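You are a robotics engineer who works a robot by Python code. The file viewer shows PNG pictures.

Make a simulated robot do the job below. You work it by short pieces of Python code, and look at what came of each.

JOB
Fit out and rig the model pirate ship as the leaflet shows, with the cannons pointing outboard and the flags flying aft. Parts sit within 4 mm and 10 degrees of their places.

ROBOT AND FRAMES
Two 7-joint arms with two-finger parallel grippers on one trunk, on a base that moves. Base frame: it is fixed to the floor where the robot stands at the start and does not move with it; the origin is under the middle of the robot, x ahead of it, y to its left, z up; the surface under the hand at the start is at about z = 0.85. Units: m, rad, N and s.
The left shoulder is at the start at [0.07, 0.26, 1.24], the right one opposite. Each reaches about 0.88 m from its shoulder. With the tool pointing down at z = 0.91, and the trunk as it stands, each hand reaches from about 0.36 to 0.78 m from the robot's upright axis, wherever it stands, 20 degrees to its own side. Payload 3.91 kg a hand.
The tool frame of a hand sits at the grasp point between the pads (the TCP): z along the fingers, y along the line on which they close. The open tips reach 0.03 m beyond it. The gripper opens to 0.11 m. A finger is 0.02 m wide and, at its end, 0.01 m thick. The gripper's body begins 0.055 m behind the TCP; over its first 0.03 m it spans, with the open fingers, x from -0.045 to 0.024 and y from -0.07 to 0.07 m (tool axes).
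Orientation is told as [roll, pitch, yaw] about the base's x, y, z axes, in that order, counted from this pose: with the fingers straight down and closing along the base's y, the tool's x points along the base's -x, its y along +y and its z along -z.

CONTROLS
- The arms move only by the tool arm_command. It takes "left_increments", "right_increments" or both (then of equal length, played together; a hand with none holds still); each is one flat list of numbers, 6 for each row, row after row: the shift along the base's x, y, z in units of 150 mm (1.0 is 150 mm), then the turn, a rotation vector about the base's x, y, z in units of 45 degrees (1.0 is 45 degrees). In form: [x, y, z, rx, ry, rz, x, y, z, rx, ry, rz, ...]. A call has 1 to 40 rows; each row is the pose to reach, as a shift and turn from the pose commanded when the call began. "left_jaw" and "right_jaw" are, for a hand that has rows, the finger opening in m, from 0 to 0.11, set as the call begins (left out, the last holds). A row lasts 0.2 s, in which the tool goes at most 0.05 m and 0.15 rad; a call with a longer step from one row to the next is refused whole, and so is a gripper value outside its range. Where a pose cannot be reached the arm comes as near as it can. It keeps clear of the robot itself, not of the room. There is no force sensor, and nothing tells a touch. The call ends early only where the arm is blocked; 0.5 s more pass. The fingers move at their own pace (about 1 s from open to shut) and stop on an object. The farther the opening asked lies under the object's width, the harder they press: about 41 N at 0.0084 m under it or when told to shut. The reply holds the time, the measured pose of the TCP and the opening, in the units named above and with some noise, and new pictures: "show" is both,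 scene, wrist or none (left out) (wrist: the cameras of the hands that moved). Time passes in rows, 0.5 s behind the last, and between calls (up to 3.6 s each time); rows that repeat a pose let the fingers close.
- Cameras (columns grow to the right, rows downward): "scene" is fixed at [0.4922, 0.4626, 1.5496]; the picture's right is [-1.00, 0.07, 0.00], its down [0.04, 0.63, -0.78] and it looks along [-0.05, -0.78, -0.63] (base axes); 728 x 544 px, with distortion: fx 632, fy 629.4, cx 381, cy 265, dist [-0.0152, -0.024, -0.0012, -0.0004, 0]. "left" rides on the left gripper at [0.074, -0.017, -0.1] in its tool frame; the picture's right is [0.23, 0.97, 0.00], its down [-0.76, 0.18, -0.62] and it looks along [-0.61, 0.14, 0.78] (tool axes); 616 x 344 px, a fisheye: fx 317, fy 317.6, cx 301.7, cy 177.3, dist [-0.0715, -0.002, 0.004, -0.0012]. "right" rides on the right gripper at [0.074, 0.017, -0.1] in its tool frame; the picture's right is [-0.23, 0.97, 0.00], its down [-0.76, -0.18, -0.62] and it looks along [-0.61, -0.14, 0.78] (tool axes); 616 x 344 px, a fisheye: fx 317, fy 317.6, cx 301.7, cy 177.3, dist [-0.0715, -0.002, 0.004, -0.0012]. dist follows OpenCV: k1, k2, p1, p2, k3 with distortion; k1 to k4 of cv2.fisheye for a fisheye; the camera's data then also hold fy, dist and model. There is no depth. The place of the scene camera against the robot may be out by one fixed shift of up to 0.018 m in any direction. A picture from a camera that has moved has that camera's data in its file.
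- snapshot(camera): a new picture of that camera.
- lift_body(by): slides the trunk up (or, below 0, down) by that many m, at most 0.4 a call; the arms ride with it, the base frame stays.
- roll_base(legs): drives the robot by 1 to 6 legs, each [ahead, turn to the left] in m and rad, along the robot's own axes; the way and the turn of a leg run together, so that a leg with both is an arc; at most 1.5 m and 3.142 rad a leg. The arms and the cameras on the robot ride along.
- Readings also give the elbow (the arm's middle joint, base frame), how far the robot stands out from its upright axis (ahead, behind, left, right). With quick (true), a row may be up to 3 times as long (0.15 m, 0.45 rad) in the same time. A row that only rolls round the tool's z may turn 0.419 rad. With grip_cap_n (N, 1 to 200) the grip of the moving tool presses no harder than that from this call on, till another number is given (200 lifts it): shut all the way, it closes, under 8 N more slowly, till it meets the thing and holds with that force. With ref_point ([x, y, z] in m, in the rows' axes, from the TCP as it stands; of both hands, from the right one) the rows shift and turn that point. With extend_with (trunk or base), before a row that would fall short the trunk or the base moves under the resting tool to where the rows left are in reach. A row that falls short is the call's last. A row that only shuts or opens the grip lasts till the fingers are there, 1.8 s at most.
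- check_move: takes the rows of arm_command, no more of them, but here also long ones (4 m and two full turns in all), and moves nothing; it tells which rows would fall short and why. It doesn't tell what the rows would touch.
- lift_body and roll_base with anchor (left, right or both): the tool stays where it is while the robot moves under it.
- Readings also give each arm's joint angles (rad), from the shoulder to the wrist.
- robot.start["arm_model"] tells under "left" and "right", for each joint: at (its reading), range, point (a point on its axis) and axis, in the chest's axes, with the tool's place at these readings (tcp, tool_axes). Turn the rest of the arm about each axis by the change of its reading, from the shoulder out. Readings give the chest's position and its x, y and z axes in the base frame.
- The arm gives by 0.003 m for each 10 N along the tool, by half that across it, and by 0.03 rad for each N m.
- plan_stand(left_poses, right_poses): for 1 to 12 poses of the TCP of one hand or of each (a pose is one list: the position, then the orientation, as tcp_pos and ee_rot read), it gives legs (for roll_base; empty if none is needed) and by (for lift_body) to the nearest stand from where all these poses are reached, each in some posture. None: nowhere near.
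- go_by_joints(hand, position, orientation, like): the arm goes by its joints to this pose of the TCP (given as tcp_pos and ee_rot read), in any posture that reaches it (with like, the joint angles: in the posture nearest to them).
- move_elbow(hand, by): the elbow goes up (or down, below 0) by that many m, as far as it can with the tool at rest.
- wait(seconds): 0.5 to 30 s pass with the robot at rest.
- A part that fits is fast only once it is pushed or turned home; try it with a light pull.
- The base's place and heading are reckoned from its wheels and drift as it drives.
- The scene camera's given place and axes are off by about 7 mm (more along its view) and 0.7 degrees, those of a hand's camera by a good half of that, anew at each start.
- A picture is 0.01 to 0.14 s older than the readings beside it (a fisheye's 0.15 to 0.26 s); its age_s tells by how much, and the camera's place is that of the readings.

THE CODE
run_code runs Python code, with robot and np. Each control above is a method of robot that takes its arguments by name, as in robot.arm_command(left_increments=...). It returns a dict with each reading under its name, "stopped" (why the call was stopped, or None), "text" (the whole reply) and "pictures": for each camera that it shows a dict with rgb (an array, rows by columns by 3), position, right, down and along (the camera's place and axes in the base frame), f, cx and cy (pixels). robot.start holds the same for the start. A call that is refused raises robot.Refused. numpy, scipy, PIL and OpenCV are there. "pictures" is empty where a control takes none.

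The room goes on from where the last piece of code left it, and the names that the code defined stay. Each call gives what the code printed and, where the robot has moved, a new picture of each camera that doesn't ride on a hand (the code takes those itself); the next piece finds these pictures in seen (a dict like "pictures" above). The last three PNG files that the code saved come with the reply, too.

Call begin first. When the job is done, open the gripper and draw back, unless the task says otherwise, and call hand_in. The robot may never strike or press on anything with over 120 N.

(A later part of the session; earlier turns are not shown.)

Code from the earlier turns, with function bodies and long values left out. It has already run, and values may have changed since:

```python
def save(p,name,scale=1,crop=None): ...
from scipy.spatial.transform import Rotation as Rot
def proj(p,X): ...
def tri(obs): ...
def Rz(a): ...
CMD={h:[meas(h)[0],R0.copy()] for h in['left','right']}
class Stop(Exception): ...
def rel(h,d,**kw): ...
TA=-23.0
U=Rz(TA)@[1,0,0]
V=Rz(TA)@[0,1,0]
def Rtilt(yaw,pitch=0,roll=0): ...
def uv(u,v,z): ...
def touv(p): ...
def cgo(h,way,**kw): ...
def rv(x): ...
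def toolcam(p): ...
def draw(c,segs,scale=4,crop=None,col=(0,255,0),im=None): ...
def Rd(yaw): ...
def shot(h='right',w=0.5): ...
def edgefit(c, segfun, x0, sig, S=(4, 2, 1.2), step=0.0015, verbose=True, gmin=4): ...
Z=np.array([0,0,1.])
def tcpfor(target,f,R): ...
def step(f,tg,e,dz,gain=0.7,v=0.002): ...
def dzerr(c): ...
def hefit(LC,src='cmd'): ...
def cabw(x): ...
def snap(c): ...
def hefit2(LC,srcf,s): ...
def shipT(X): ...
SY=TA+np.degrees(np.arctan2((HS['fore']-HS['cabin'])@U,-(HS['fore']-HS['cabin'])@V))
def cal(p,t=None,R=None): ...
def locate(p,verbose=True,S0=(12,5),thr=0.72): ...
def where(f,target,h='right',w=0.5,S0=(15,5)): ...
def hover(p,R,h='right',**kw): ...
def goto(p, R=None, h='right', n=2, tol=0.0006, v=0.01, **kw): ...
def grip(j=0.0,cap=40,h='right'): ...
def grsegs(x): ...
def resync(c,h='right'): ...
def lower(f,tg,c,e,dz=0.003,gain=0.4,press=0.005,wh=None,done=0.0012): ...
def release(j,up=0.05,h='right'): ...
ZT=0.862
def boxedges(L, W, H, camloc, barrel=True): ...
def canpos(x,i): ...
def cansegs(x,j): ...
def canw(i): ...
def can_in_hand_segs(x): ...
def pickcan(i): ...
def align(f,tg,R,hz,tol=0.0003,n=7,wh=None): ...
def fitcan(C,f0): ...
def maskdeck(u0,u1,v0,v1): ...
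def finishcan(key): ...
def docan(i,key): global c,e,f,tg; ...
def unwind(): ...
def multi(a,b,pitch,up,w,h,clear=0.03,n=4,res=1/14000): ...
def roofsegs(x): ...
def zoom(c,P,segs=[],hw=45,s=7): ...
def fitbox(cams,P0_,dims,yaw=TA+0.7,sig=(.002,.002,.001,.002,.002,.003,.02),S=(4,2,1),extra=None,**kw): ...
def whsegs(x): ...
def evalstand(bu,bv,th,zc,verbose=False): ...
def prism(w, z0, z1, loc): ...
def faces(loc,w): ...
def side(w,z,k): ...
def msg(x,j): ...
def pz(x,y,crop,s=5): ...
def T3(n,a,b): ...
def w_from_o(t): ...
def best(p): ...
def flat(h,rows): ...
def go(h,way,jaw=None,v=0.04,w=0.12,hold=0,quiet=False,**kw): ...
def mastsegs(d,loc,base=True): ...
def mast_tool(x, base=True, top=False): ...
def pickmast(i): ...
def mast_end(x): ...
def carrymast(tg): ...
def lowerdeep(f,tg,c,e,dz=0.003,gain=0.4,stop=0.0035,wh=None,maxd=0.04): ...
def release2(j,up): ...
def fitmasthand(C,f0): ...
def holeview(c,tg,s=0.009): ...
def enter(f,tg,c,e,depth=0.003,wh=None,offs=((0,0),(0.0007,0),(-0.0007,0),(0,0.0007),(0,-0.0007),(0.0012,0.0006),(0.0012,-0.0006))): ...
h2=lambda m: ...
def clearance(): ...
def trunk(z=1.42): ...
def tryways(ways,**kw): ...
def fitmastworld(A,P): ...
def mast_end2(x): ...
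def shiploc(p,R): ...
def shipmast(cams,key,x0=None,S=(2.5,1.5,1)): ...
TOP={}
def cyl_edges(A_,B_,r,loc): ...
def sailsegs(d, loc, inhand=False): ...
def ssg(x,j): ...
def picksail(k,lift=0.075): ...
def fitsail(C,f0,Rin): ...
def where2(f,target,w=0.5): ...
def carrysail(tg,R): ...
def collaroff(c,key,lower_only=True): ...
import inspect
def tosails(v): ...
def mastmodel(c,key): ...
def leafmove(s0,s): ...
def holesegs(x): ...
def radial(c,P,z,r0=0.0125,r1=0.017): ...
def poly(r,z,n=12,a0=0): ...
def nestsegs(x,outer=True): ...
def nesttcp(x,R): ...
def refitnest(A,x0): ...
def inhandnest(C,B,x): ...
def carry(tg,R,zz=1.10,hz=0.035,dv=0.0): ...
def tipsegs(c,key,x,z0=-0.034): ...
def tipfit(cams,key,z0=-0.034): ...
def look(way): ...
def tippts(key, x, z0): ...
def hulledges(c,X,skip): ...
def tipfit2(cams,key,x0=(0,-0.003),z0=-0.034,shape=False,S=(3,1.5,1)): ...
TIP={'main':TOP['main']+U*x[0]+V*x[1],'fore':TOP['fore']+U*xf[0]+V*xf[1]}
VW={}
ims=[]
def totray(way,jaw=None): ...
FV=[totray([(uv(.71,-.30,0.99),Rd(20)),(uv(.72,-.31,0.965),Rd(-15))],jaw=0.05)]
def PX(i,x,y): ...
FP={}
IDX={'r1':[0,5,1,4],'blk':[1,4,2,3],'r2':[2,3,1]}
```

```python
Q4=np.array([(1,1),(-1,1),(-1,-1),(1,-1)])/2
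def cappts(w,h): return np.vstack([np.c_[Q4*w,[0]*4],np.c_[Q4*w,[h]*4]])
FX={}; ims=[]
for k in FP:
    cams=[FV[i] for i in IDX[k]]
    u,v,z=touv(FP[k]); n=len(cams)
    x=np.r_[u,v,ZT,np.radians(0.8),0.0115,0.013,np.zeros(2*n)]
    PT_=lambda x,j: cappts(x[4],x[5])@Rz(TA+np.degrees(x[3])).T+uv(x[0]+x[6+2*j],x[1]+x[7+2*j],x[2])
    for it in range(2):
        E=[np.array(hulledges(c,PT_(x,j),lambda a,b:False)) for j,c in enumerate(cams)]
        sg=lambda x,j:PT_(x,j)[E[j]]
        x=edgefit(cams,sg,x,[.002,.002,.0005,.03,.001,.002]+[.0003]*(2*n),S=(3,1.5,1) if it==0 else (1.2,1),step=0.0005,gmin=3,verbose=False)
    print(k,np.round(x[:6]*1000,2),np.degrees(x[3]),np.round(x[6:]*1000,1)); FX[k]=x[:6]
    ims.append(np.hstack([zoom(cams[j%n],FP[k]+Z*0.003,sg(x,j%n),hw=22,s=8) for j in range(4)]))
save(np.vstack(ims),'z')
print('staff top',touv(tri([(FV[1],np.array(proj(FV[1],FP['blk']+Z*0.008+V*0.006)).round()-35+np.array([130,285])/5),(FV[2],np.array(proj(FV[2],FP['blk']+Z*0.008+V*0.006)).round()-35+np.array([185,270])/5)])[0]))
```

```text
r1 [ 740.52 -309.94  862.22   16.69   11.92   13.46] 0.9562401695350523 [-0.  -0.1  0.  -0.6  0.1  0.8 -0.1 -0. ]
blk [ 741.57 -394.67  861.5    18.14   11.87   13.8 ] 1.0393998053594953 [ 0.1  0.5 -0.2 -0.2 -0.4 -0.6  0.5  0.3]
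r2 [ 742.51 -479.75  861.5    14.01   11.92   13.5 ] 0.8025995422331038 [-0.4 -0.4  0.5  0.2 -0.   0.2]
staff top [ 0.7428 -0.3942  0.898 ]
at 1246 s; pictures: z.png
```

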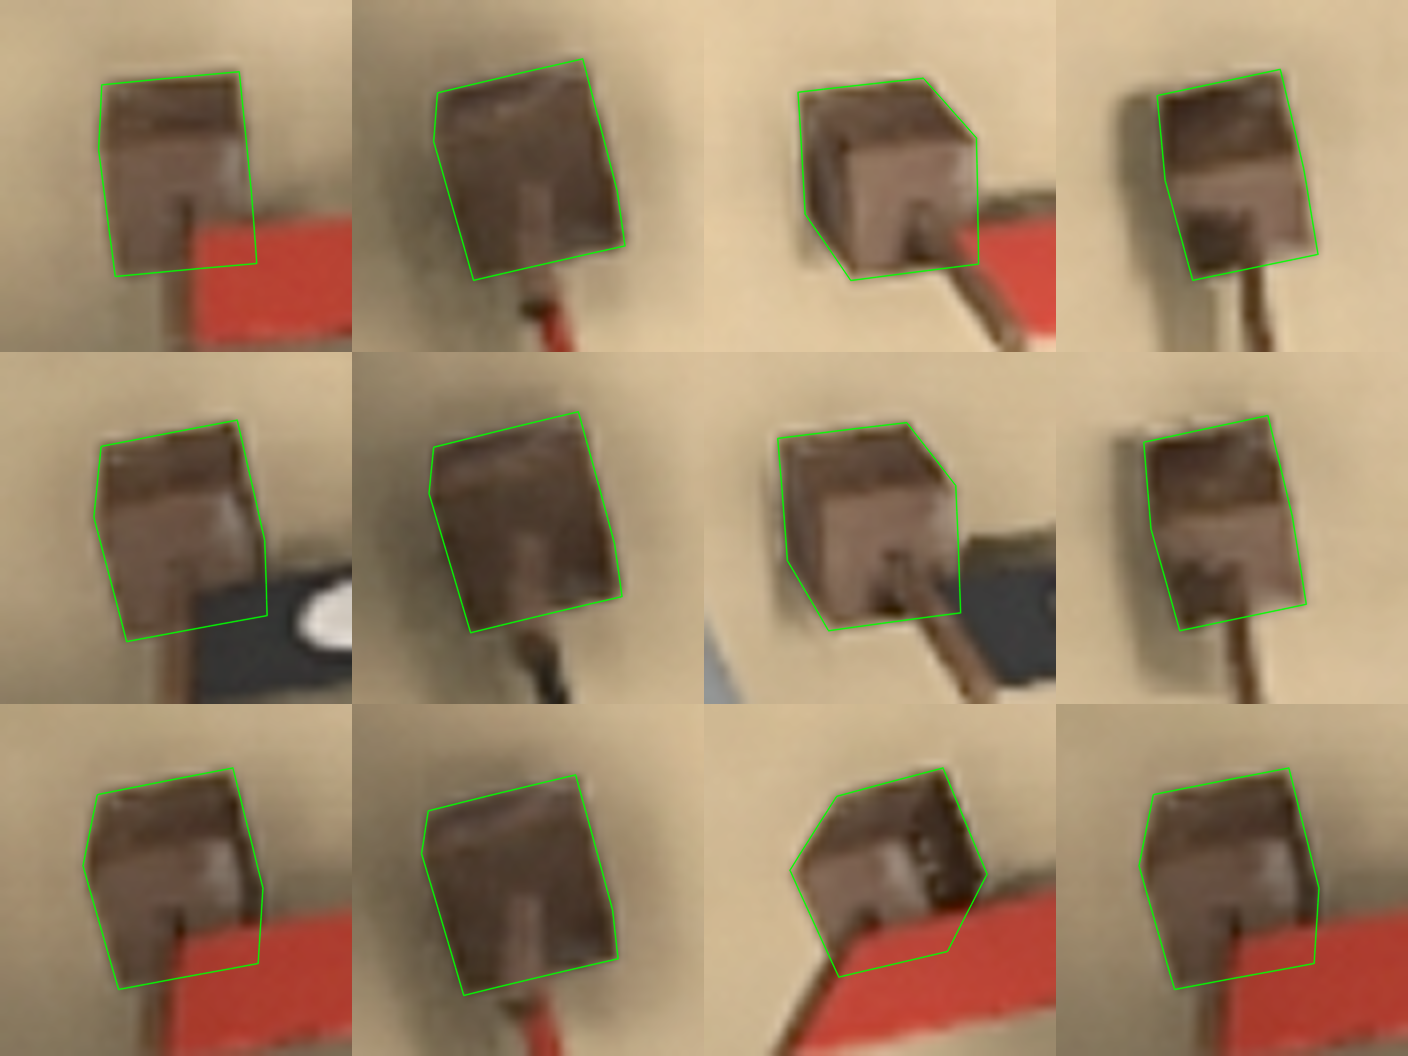

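```python
CW,CH=0.0119,0.0135
def fitcap(c,P,Rb,sig,S=(3,1.5,1),top=True):
    # returns shift & yaw of the cap; P bottom centre, Rb axes
    pts=lambda y: cappts(CW,CH)@(Rb@rv([0,0,y[3]])).T+P+y[:3]
    y=np.zeros(4)
    E=np.array(hulledges(c,pts(y),lambda a,b:False))
    y=edgefit(c,lambda y:pts(y)[E],y,sig,S=S,step=0.0004,gmin=3)
    return y,pts(y)[E]
def flaghover(k):
    x=FX[k]; P=uv(x[0],x[1],ZT); Rb=Rz(TA+0.9); Rn=Rtilt(TA+0.9+90,-8)
    T=P+Z*0.0035-Rn@[0,0,0.03]+V*0.001
    cgo('right',[(T+Z*0.065,Rn)],jaw=0.03,quiet=True,v=0.025)
    A=goto(T+Z*0.042,Rn,n=1,v=0.01); resync(A)
    y,sg=fitcap(A,P,Rb,[.0015,.0015,.0001,.01]); print('offset',touv(y[:3])*1000)
    return A,P+y[:3]*[1,1,0],Rb,Rn,sg
A,P,Rb,Rn,sg=flaghover('r1'); clearance()
save(draw(A,sg,2),'w')
```

```text
goto err [-0.1 -1.2 -0.3] jaw 0.0299
edgefit n 178 med px 0.10 x [-0.11 -0.54 -0.   -1.94]
offset [ 0.1047 -0.5369 -0.002 ]
u of elbow,j5,j6 [0.635 0.739 0.741] z [1.374 1.203 1.126] body max u 0.811 q [1.044, 1.463, -1.868, 1.552, -0.632, 0.03, 1.009]
at 1250 s; pictures: scene, w.png
```

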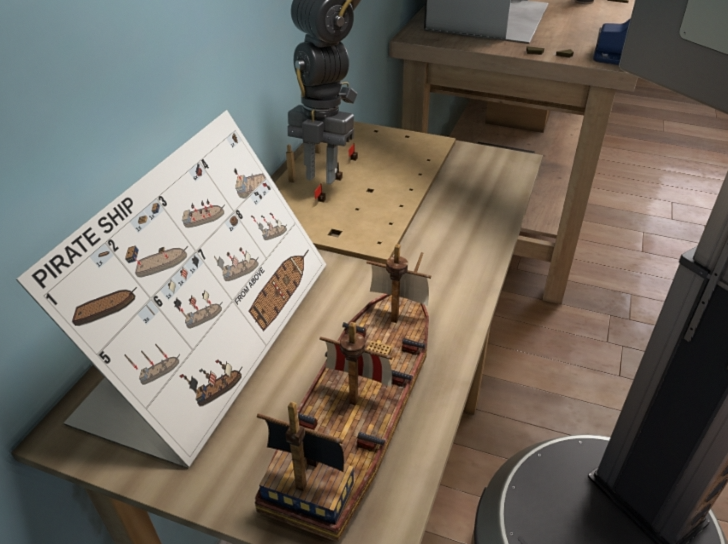

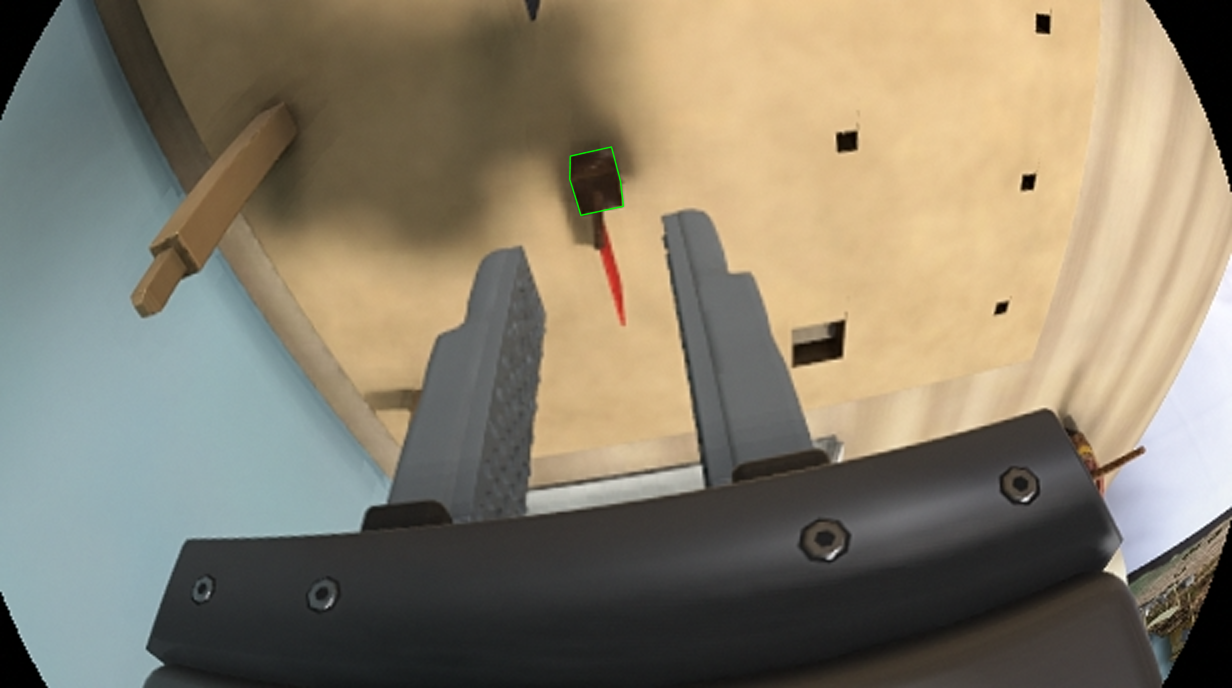

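```python
def flaggrip(P,Rb,Rn):
    T=P+Z*0.0035-Rn@[0,0,0.03]+V*0.001
    A=goto(T,Rn,v=0.006)
    y,sg=fitcap(A,P,Rb,[.0015,.0015,.0001,.01]); print('offset',touv(y[:3])*1000)
    if np.abs(y[:2]).max()>0.003: save(draw(A,sg,2),'w'); raise Stop()
    P=P+y[:3]*[1,1,0]
    B=grip(cap=25)
    rel('right',Z*0.018,v=0.004,quiet=True); rel('right',Z*0.07,v=0.02,hold=2,quiet=True)
    C=shot(); resync(C); print('jaw',C['jaw'])
    t,Rr=A['tool']; f0=Rr.T@(P-t); Rin=Rr.T@Rb
    f0[1]=0
    y,sg=fitcap(toolcam(C),f0,Rin,[.001,.0007,.0002,.005],S=(2,1.2,1))
    print('expected',f0*1000,'fit',(f0+y[:3])*1000,np.degrees(y[3]))
    return B,C,f0+y[:3],Rin,sg
B,C,f,Rin,sg=flaggrip(P,Rb,Rn)
save(zoom(toolcam(C),f,sg,hw=45,s=8),'z'); save(B['rgb'],'b',2); save(C['rgb'],'c',2)
```

```text
goto err [-0.1  0.3 -0.4] jaw 0.0299
edgefit n 162 med px 0.11 x [-0.09  0.06  0.06 18.14]
offset [-0.1073  0.0188  0.0644]
grip 0.0117
jaw 0.0117
edgefit n 125 med px 0.21 x [-0.41  0.1   0.17 -5.09]
expected [ 1.5837  0.     32.941 ] fit [ 1.1731  0.1017 33.1146] -0.2916113559849375
at 1260 s; pictures: scene, z.png, b.png, c.png
```

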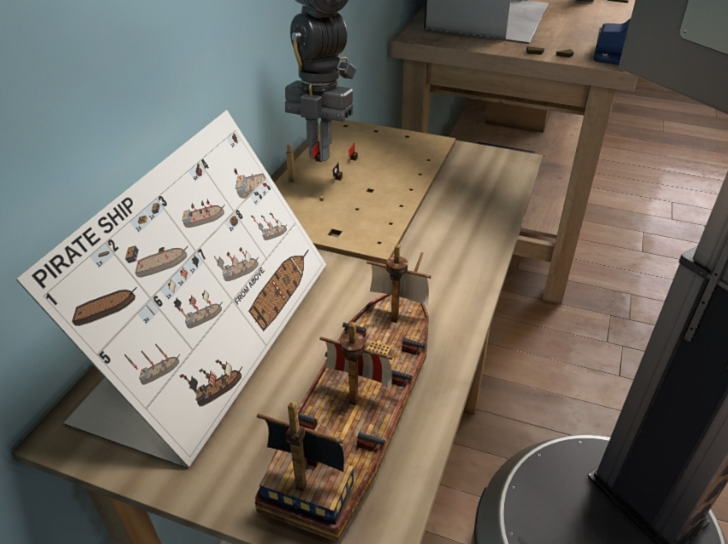

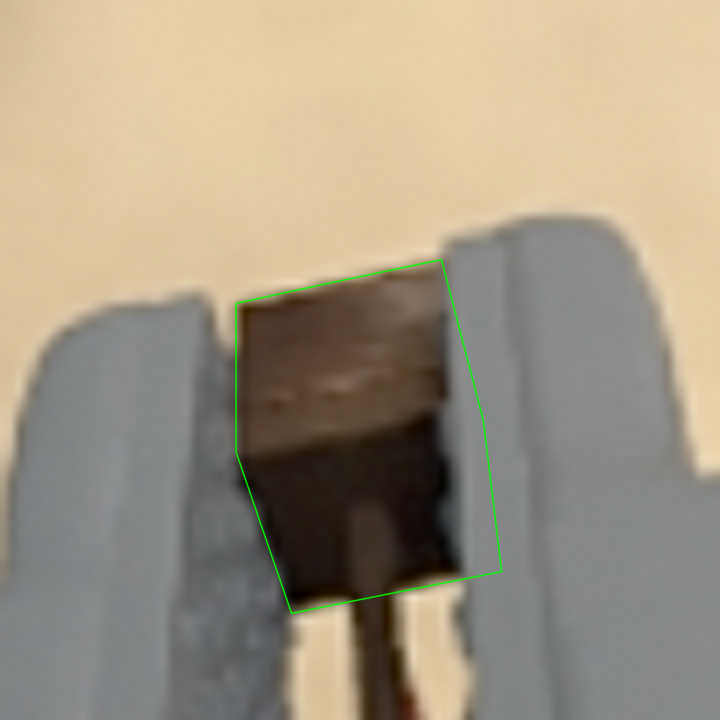

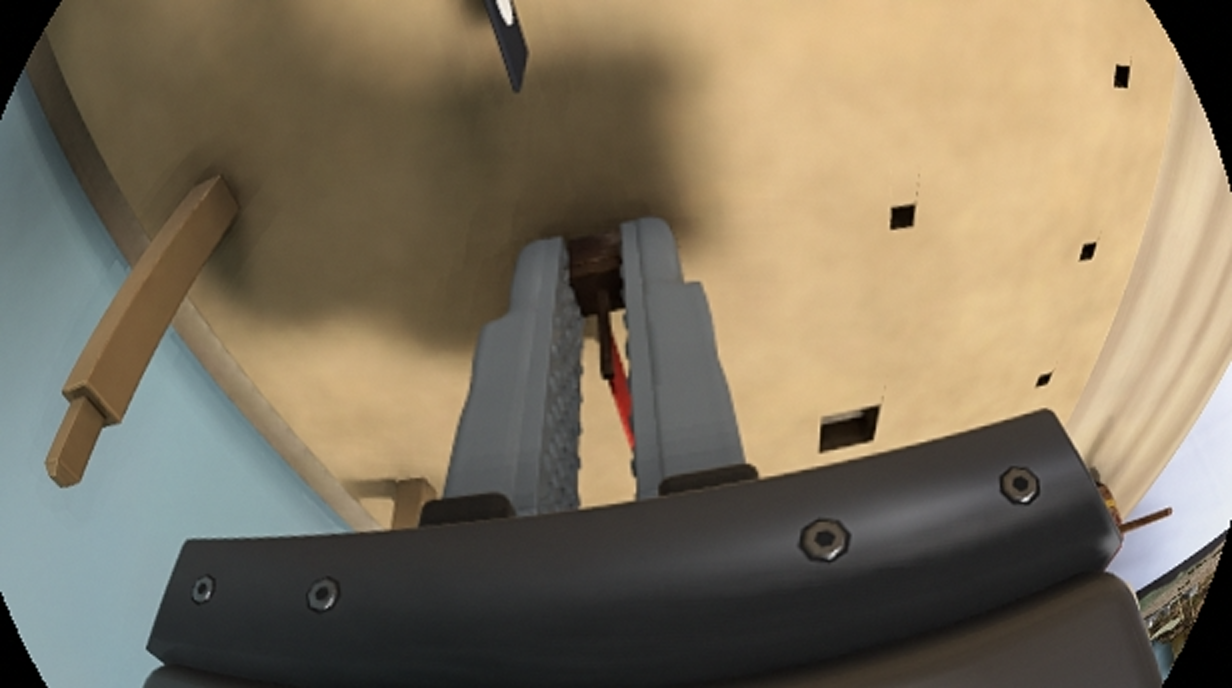

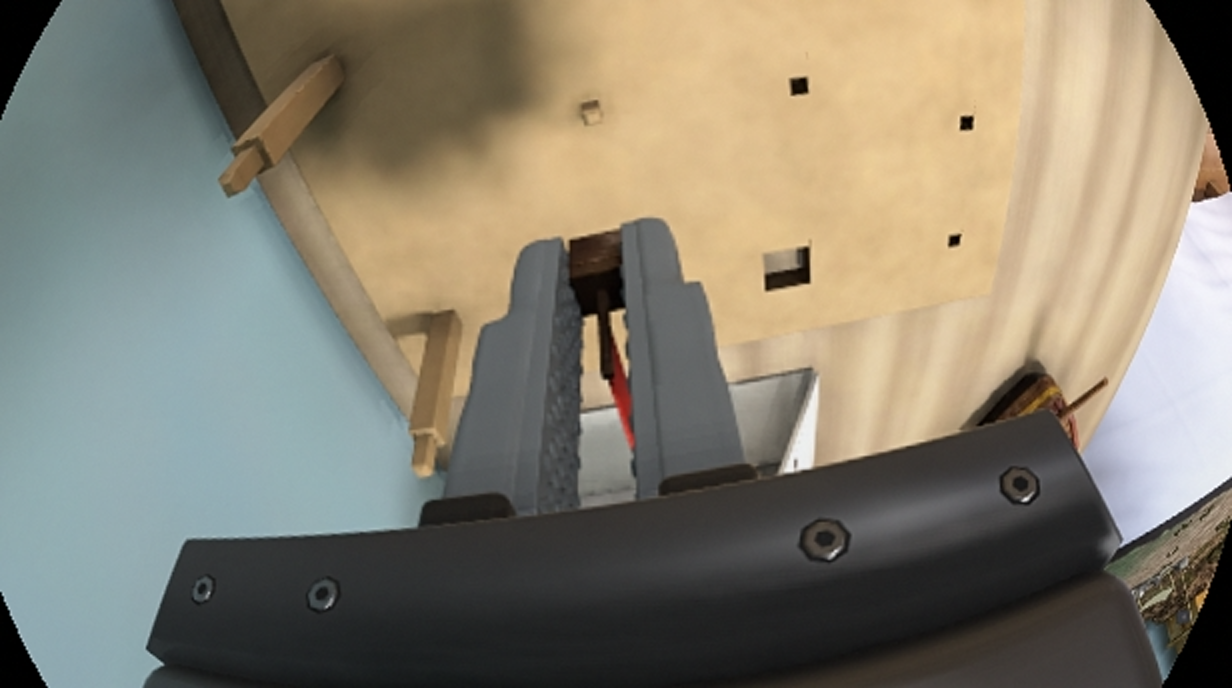

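```python
R=Rtilt(SY+90,-8)
print(np.degrees(Rot.from_matrix(Rz(SY).T@R@Rin).as_rotvec()))
tg=TIP['miz'].copy()
carry(tg,R,zz=1.115,hz=0.028)
c,e=where2(f,tg)
xm=np.r_[touv(TIP['miz']-TOP['miz'])[:2],0.0012,0.002,0.002,0.0064]
def tipdraw(c,key,x,z0=-0.03):
    X=tippts(key,x,z0); return X[np.array(hulledges(c,X,lambda a,b:a<4 and b<4))]
save(zoom(c,tg,tipdraw(c,'miz',xm),hw=45,s=8),'z'); save(c['rgb'],'w',2)
```

```text
[ 0.1939 -0.2567  0.1852]
q [1.717, 0.042, -2.101, 1.121, -1.019, 0.284, 2.091]
locate: few 0
vs cmd [-0.2  0.2 -0. ] feat-target [-1.73 -2.25 28.58]
at 1268 s; pictures: scene, z.png, w.png
```

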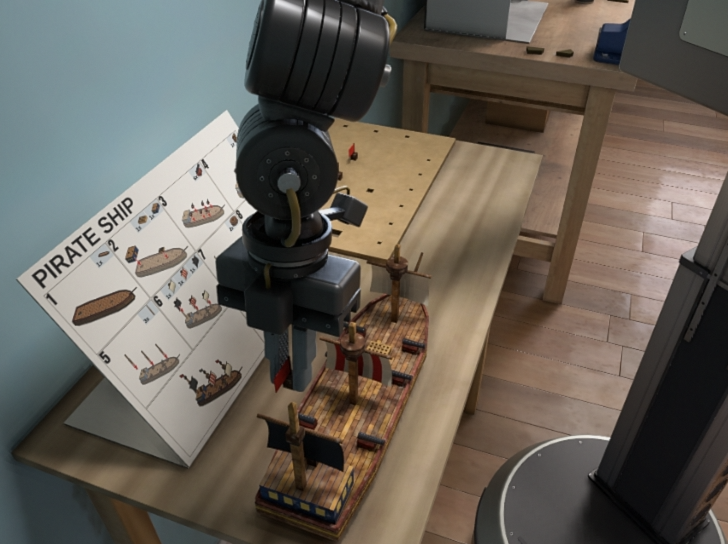

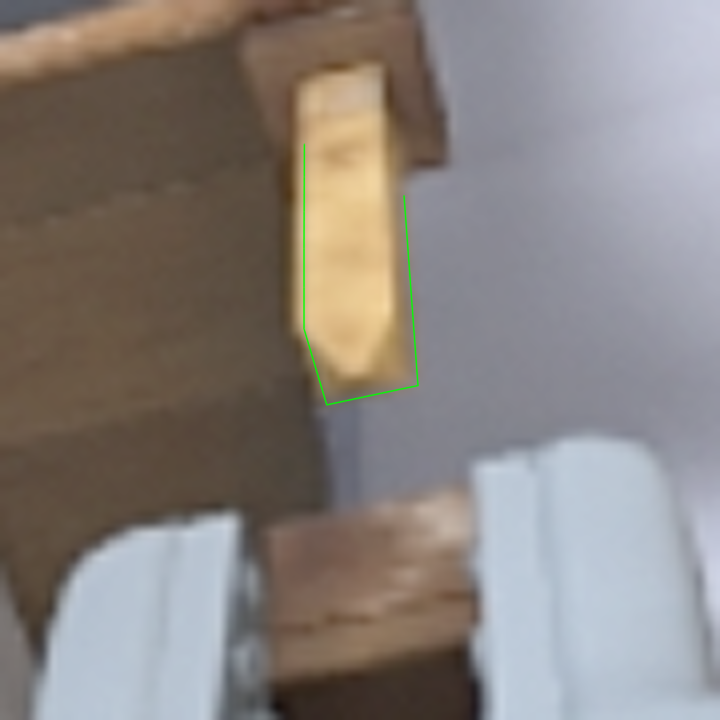

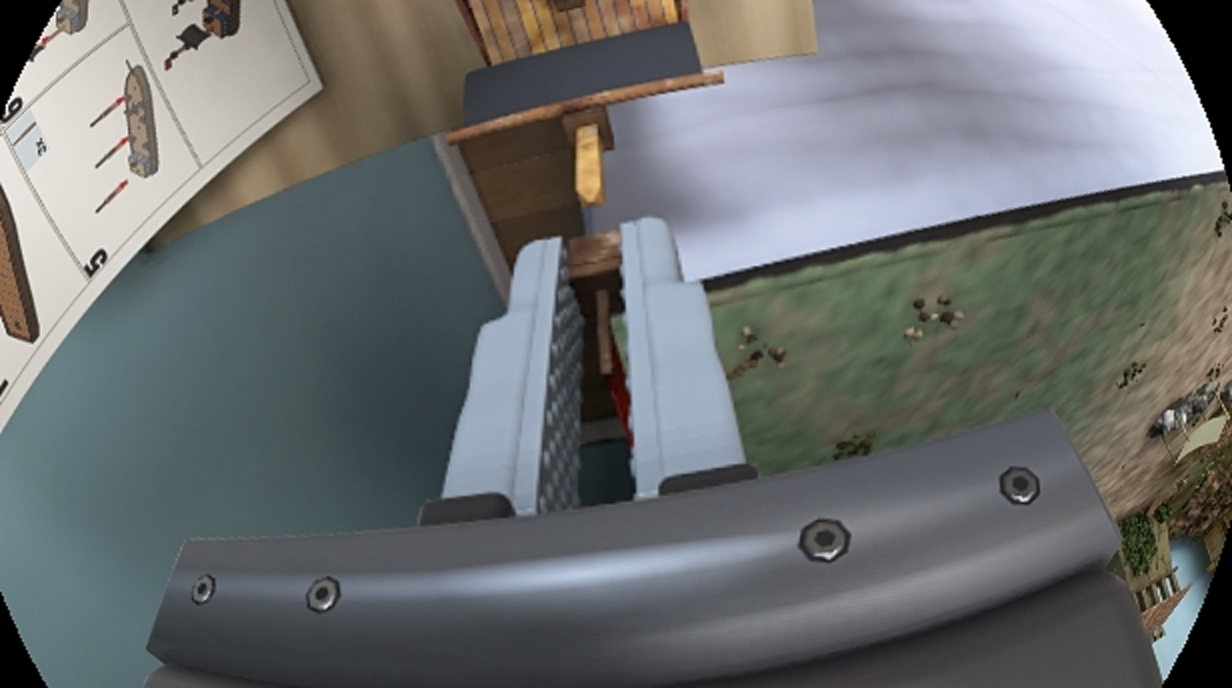

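```python
TS=[0.0013,0.0026,0.002,0.0064]
USELOC=False
c,e=align(f,tg,R,0.024,tol=0.0005,n=3,wh=where2)
x,sg=tipfit2([c],'miz',x0=xm[:2],z0=-0.03,S=(2,1.2,1))
save(zoom(c,tg,sg(x,0),hw=45,s=8),'z')
tg2=TOP['miz']+U*x[0]+V*x[1]; print(touv(tg2-tg)*1000)
```

```text
vs cmd [-0.3  0.4 -0. ] feat-target [-1.85 -2.11 28.56]
vs cmd [0.7 1.2 0.1] feat-target [ 0.55  0.95 24.58]
vs cmd [ 0.4  0.1 -0. ] feat-target [ 0.6   0.42 24.16]
edgefit n 82 med px 0.18 x [ 0.23 -3.73  1.3   2.6   2.    6.4 ]
miz tip [0.491  0.2847] from plumb [ 0.1 -3.4]
[0.0406 0.0643 0.    ]
at 1271 s; pictures: scene, z.png
```

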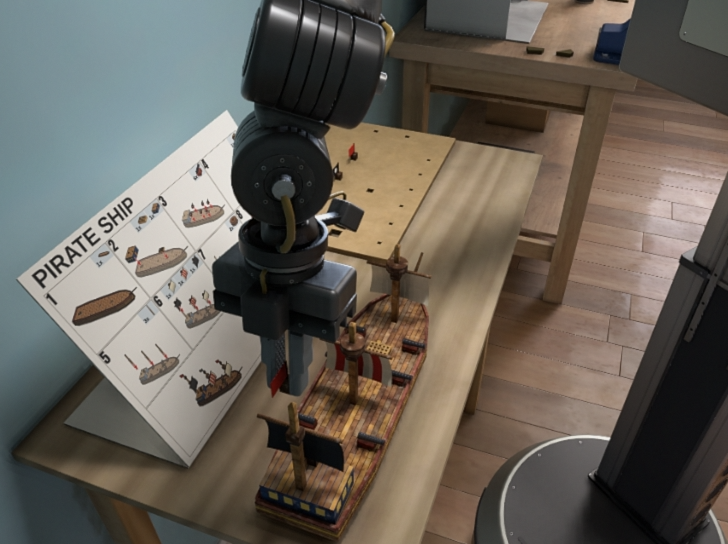

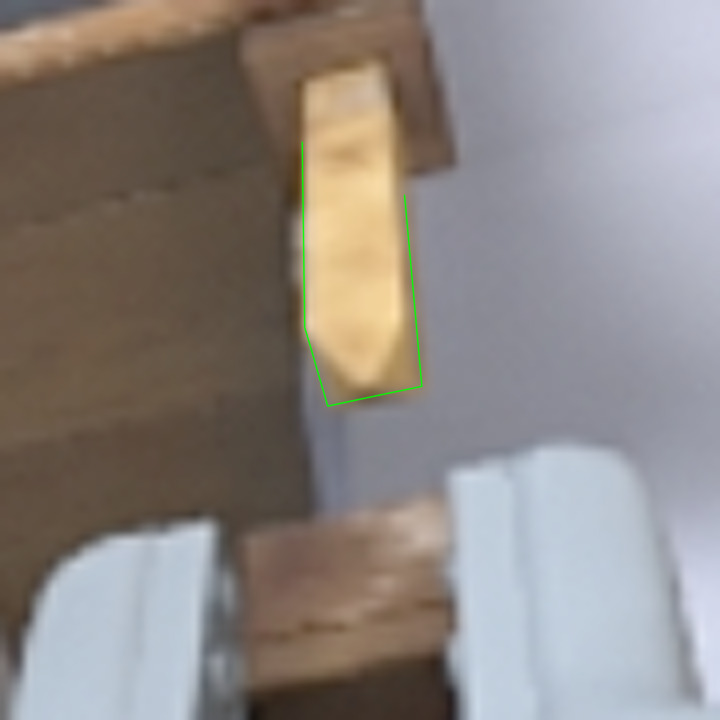

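```python
c,e=align(f,tg,R,0.005,tol=0.0005,n=4,wh=where2)
t2,c,e=enter(f,tg,c,e,depth=0.004,wh=where2)
w1=c['rgb']
c,e=lowerdeep(f,t2,c,e,dz=0.002,gain=0.3,wh=where2,maxd=0.016,stop=0.002)
save(w1,'w1',2); save(c['rgb'],'w',2)
```

```text
vs cmd [-0. -0.  0.] feat-target [ 0.57  0.41 24.21]
vs cmd [-0.1 -0.1 -0.2] feat-target [-0.03 -0.1   6.74]
vs cmd [-1.  -0.2 -0.4] feat-target [-0.96 -0.21  5.12]
vs cmd [ 0.2  0.6 -0.1] feat-target [-0.07  0.5   4.97]
vs cmd [-0.  -0.5 -0.4] feat-target [-0.07 -0.27  2.76]
vs cmd [-0.  -0.5  0.4] feat-target [-0.01 -0.12  1.81]
vs cmd [ 0.6 -1.   0.3] feat-target [ 0.65 -0.49 -0.17]
vs cmd [0.7 0.2 0.5] feat-target [ 0.42  0.9  -1.75]
vs cmd [ 0.8 -0.7 -0.1] feat-target [ 0.29 -0.44 -4.1 ]
entered with offset (0, 0)
vs cmd [1.2 0.3 0.9] feat-target [ 0.55  0.66 -5.17]
vs cmd [ 0.6 -0.5  1.3] feat-target [-0.19 -0.28 -6.77]
vs cmd [1.6 0.3 3.4] feat-target [ 0.8   0.64 -6.61]
vs cmd [1.9 0.3 1.1] feat-target [ 1.1   0.54 -6.33]
STOPPED AT -6.33
at 1285 s; pictures: scene, w1.png, w.png
```

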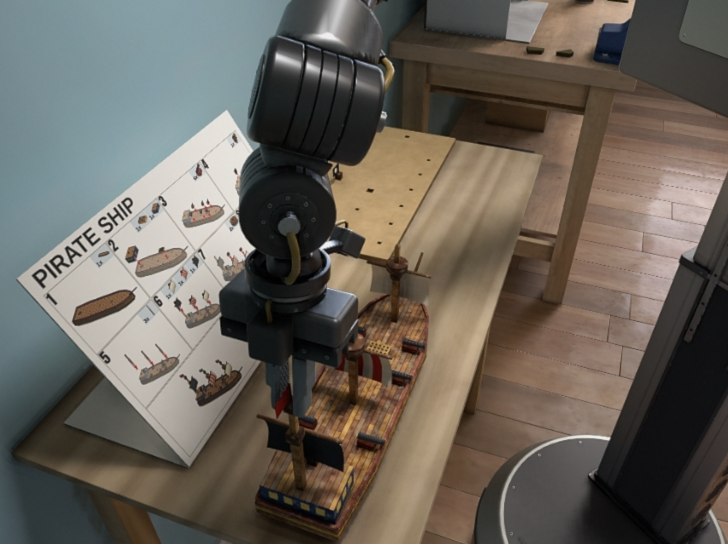

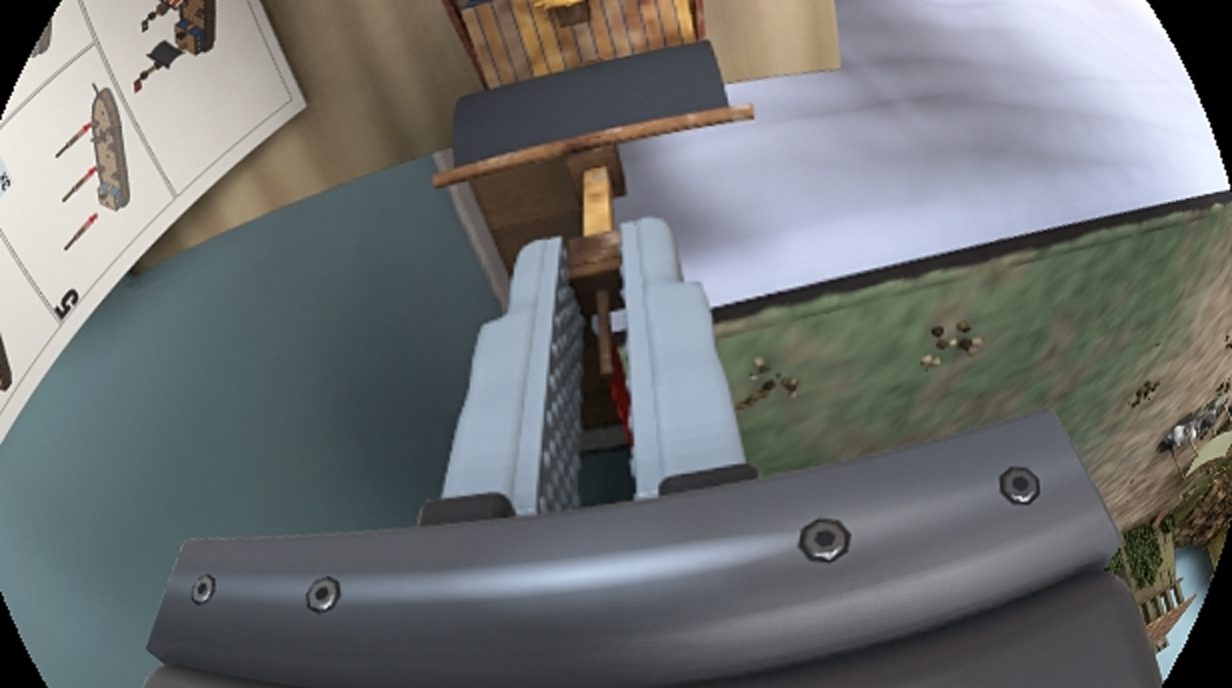

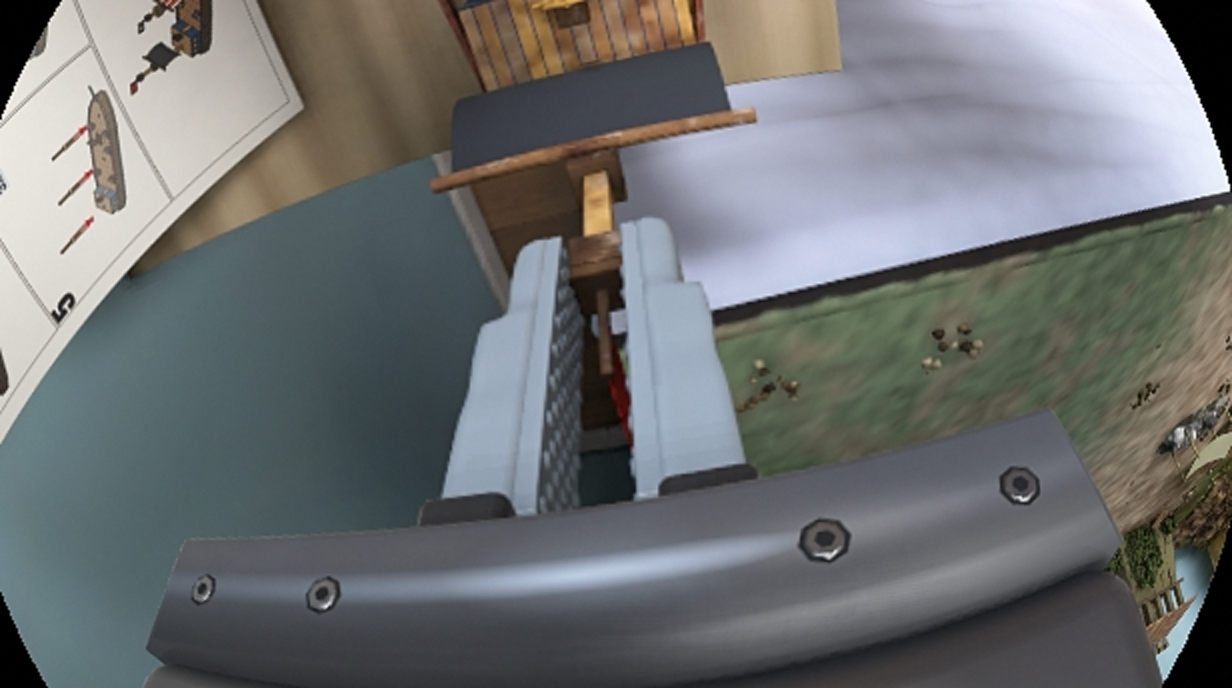

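```python
tp=TOP['miz'].copy()
rel('right',Z*0.002,v=0.002,hold=1,quiet=True)
c,e=where2(f,tp)
for k in range(2):
    rel('right',-0.6*np.array([e[0],e[1],0]),v=0.001,hold=2,quiet=True); c,e=where2(f,tp)
c,e=lowerdeep(f,tp,c,e,dz=0.0015,gain=0.4,wh=where2,maxd=0.016,stop=0.0035)
save(c['rgb'],'w',2)
```

```text
vs cmd [ 1.6  0.4 -0.1] feat-target [ 0.98 -3.21 -5.48]
vs cmd [1.8 0.  0.7] feat-target [ 0.65 -1.63 -4.76]
vs cmd [ 0.7 -1.1 -0.4] feat-target [-0.84 -1.76 -5.83]
vs cmd [ 1.  -0.5  0.1] feat-target [-0.21 -0.43 -6.83]
vs cmd [0.9 0.2 1.4] feat-target [-0.22  0.42 -7.01]
vs cmd [0.5 1.1 3.6] feat-target [-0.65  1.44 -6.83]
vs cmd [0.7 0.8 1.4] feat-target [-0.45  1.08 -6.26]
STOPPED AT -6.26
at 1293 s; pictures: scene, w.png
```

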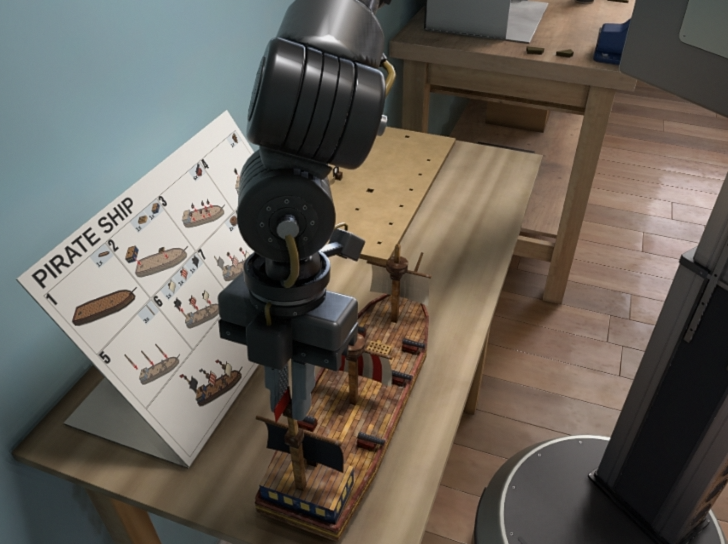

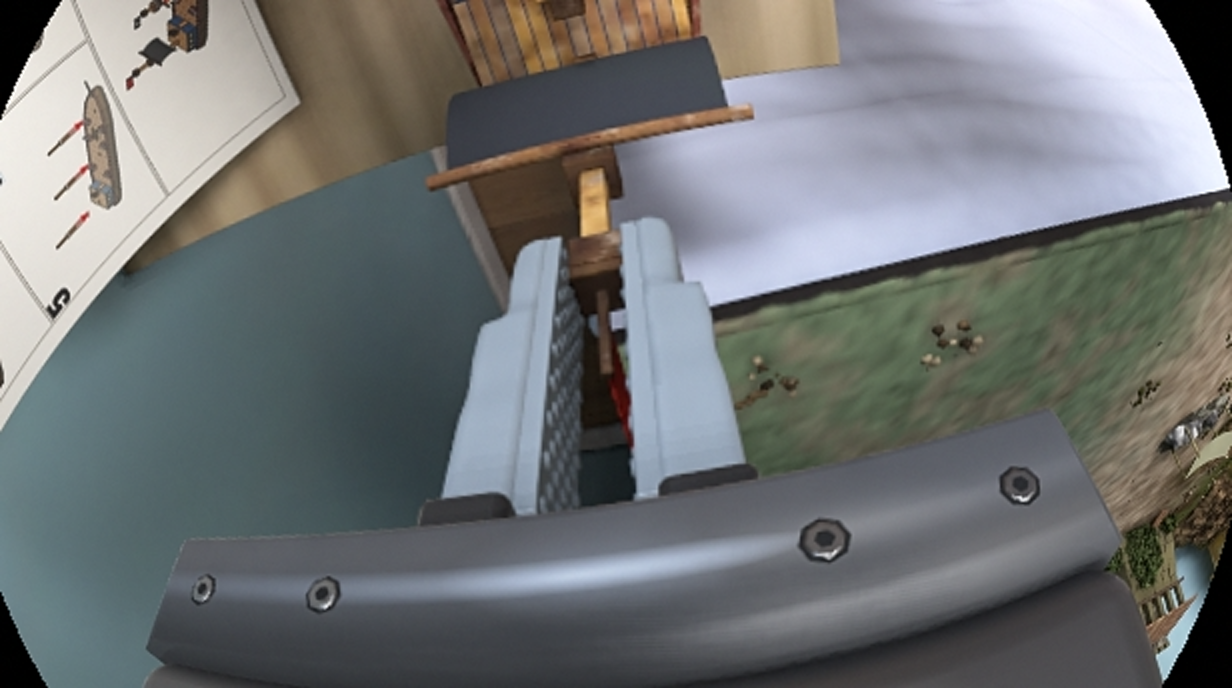

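```python
rel('right',Z*0.0007,v=0.002,hold=1,quiet=True); c,e=where2(f,tp)
rel('right',[0,0,0],jaw=0.03,hold=5,quiet=True)
c0=shot()
rel('right',Z*0.06,v=0.012,hold=2,quiet=True)
c=shot(); resync(c); print(touv(c['tool'][0]))
save(c0['rgb'],'w0',2); save(c['rgb'],'w',2)
s=snap('scene'); save(s['rgb'],'s',5,(230,340,370,480))
```

```text
vs cmd [2.1 0.8 0.1] feat-target [ 0.92  1.02 -6.79]
[0.4915 0.2848 1.1409]
at 1299 s; pictures: scene, w0.png, w.png, s.png
```

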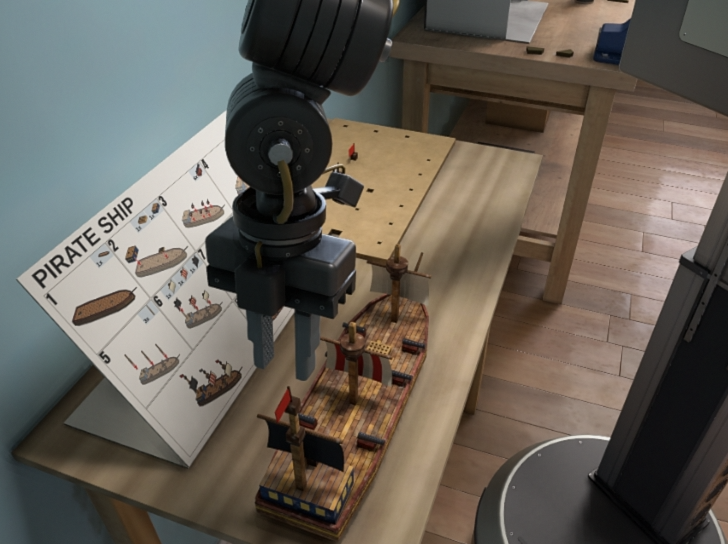

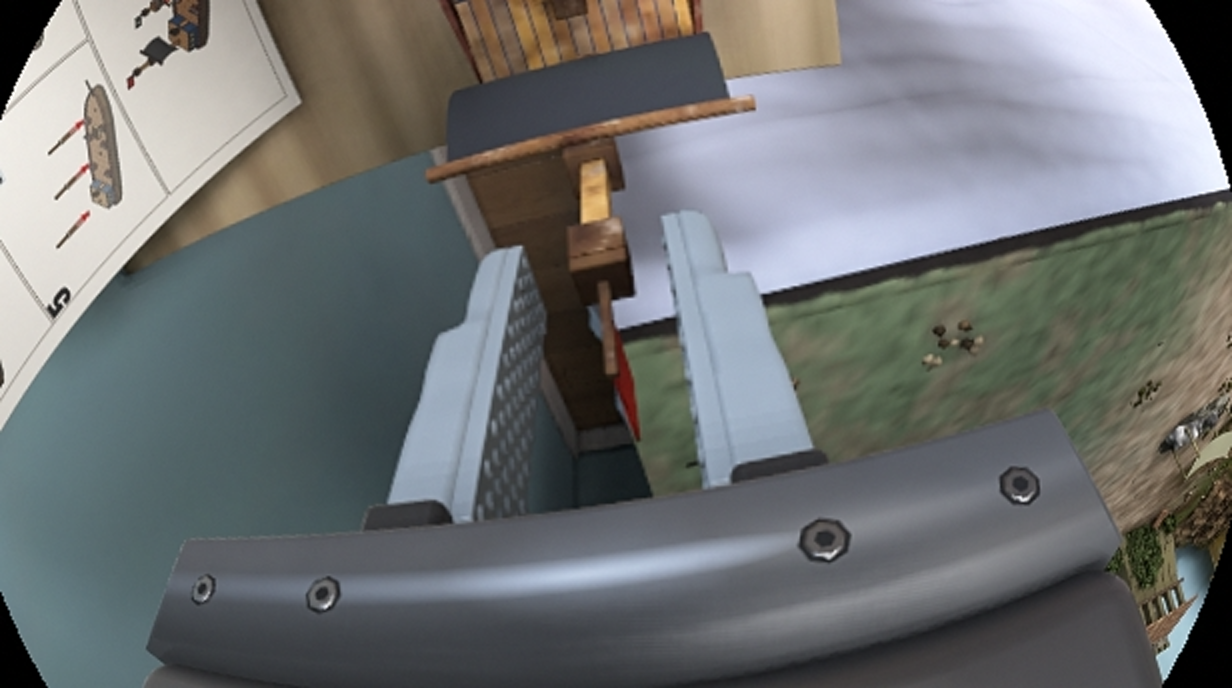

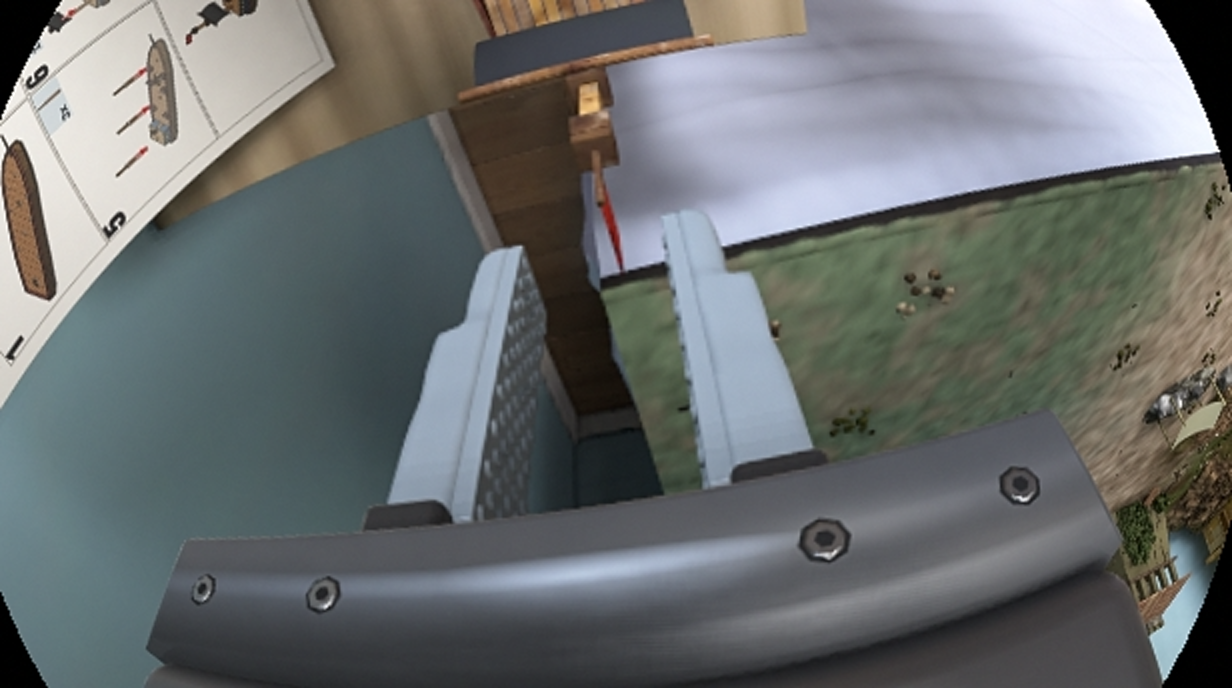

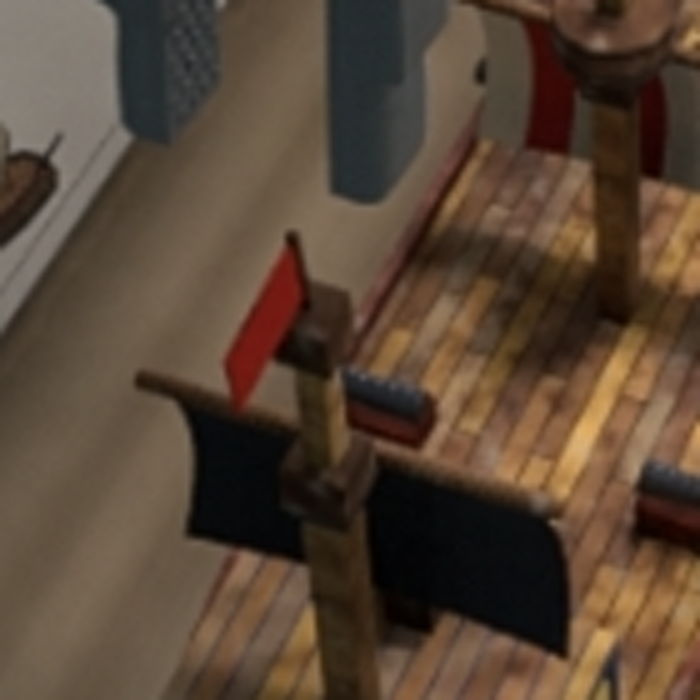

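```python
def clothsegs(d): # d: y0,y1,z1,z2
    P=[(0,d[0],d[2]),(0,d[1],d[2]),(0,d[1],d[3]),(0,d[0],d[3])]
    return [(P[i],P[(i+1)%4]) for i in range(3)]
cams=[FV[0],FV[1],FV[2]]
P1=uv(*FX['r1'][:2],ZT); P2=uv(*FX['r2'][:2],ZT); Rb=Rz(TA+0.9)
sg=lambda d,j: np.vstack([np.array(clothsegs(np.r_[0.003,d[:3]]))@Rb.T+P for P in ([P1],[P1,P2],[P2])[j]])+U*d[3]
d=edgefit(cams,sg,[0.029,0.018,0.035,0],[.003,.003,.003,.0003],S=(4,2,1),step=0.001)
a=np.hstack([zoom(FV[0],P1+Z*0.02+V*0.012,sg(d,0),hw=35,s=6),zoom(FV[2],P2+Z*0.02+V*0.012,sg(d,2),hw=35,s=6)])
CL=np.r_[0.003,d[:3]]
FL={}
FL['miz']=[look([(uv(.50,.28,1.14),Rd(110)),(uv(.535,.28,1.14),Rd(150))])]
rel('right',[0,0,0],jaw=0.09,hold=4,quiet=True)
FL['miz'].append(look([(uv(.545,.285,1.105),Rd(155))]))
save(a,'a'); save(FL['miz'][1]['rgb'],'w',2)
save(np.hstack([zoom(c,TIP['miz']+Z*0.005+V*0.008,hw=50,s=6) for c in FL['miz']]),'z')
```

```text
edgefit n 238 med px 0.25 x [28.14 17.27 36.42  0.54]
loc loc
at 1306 s; pictures: scene, a.png, w.png, z.png
```

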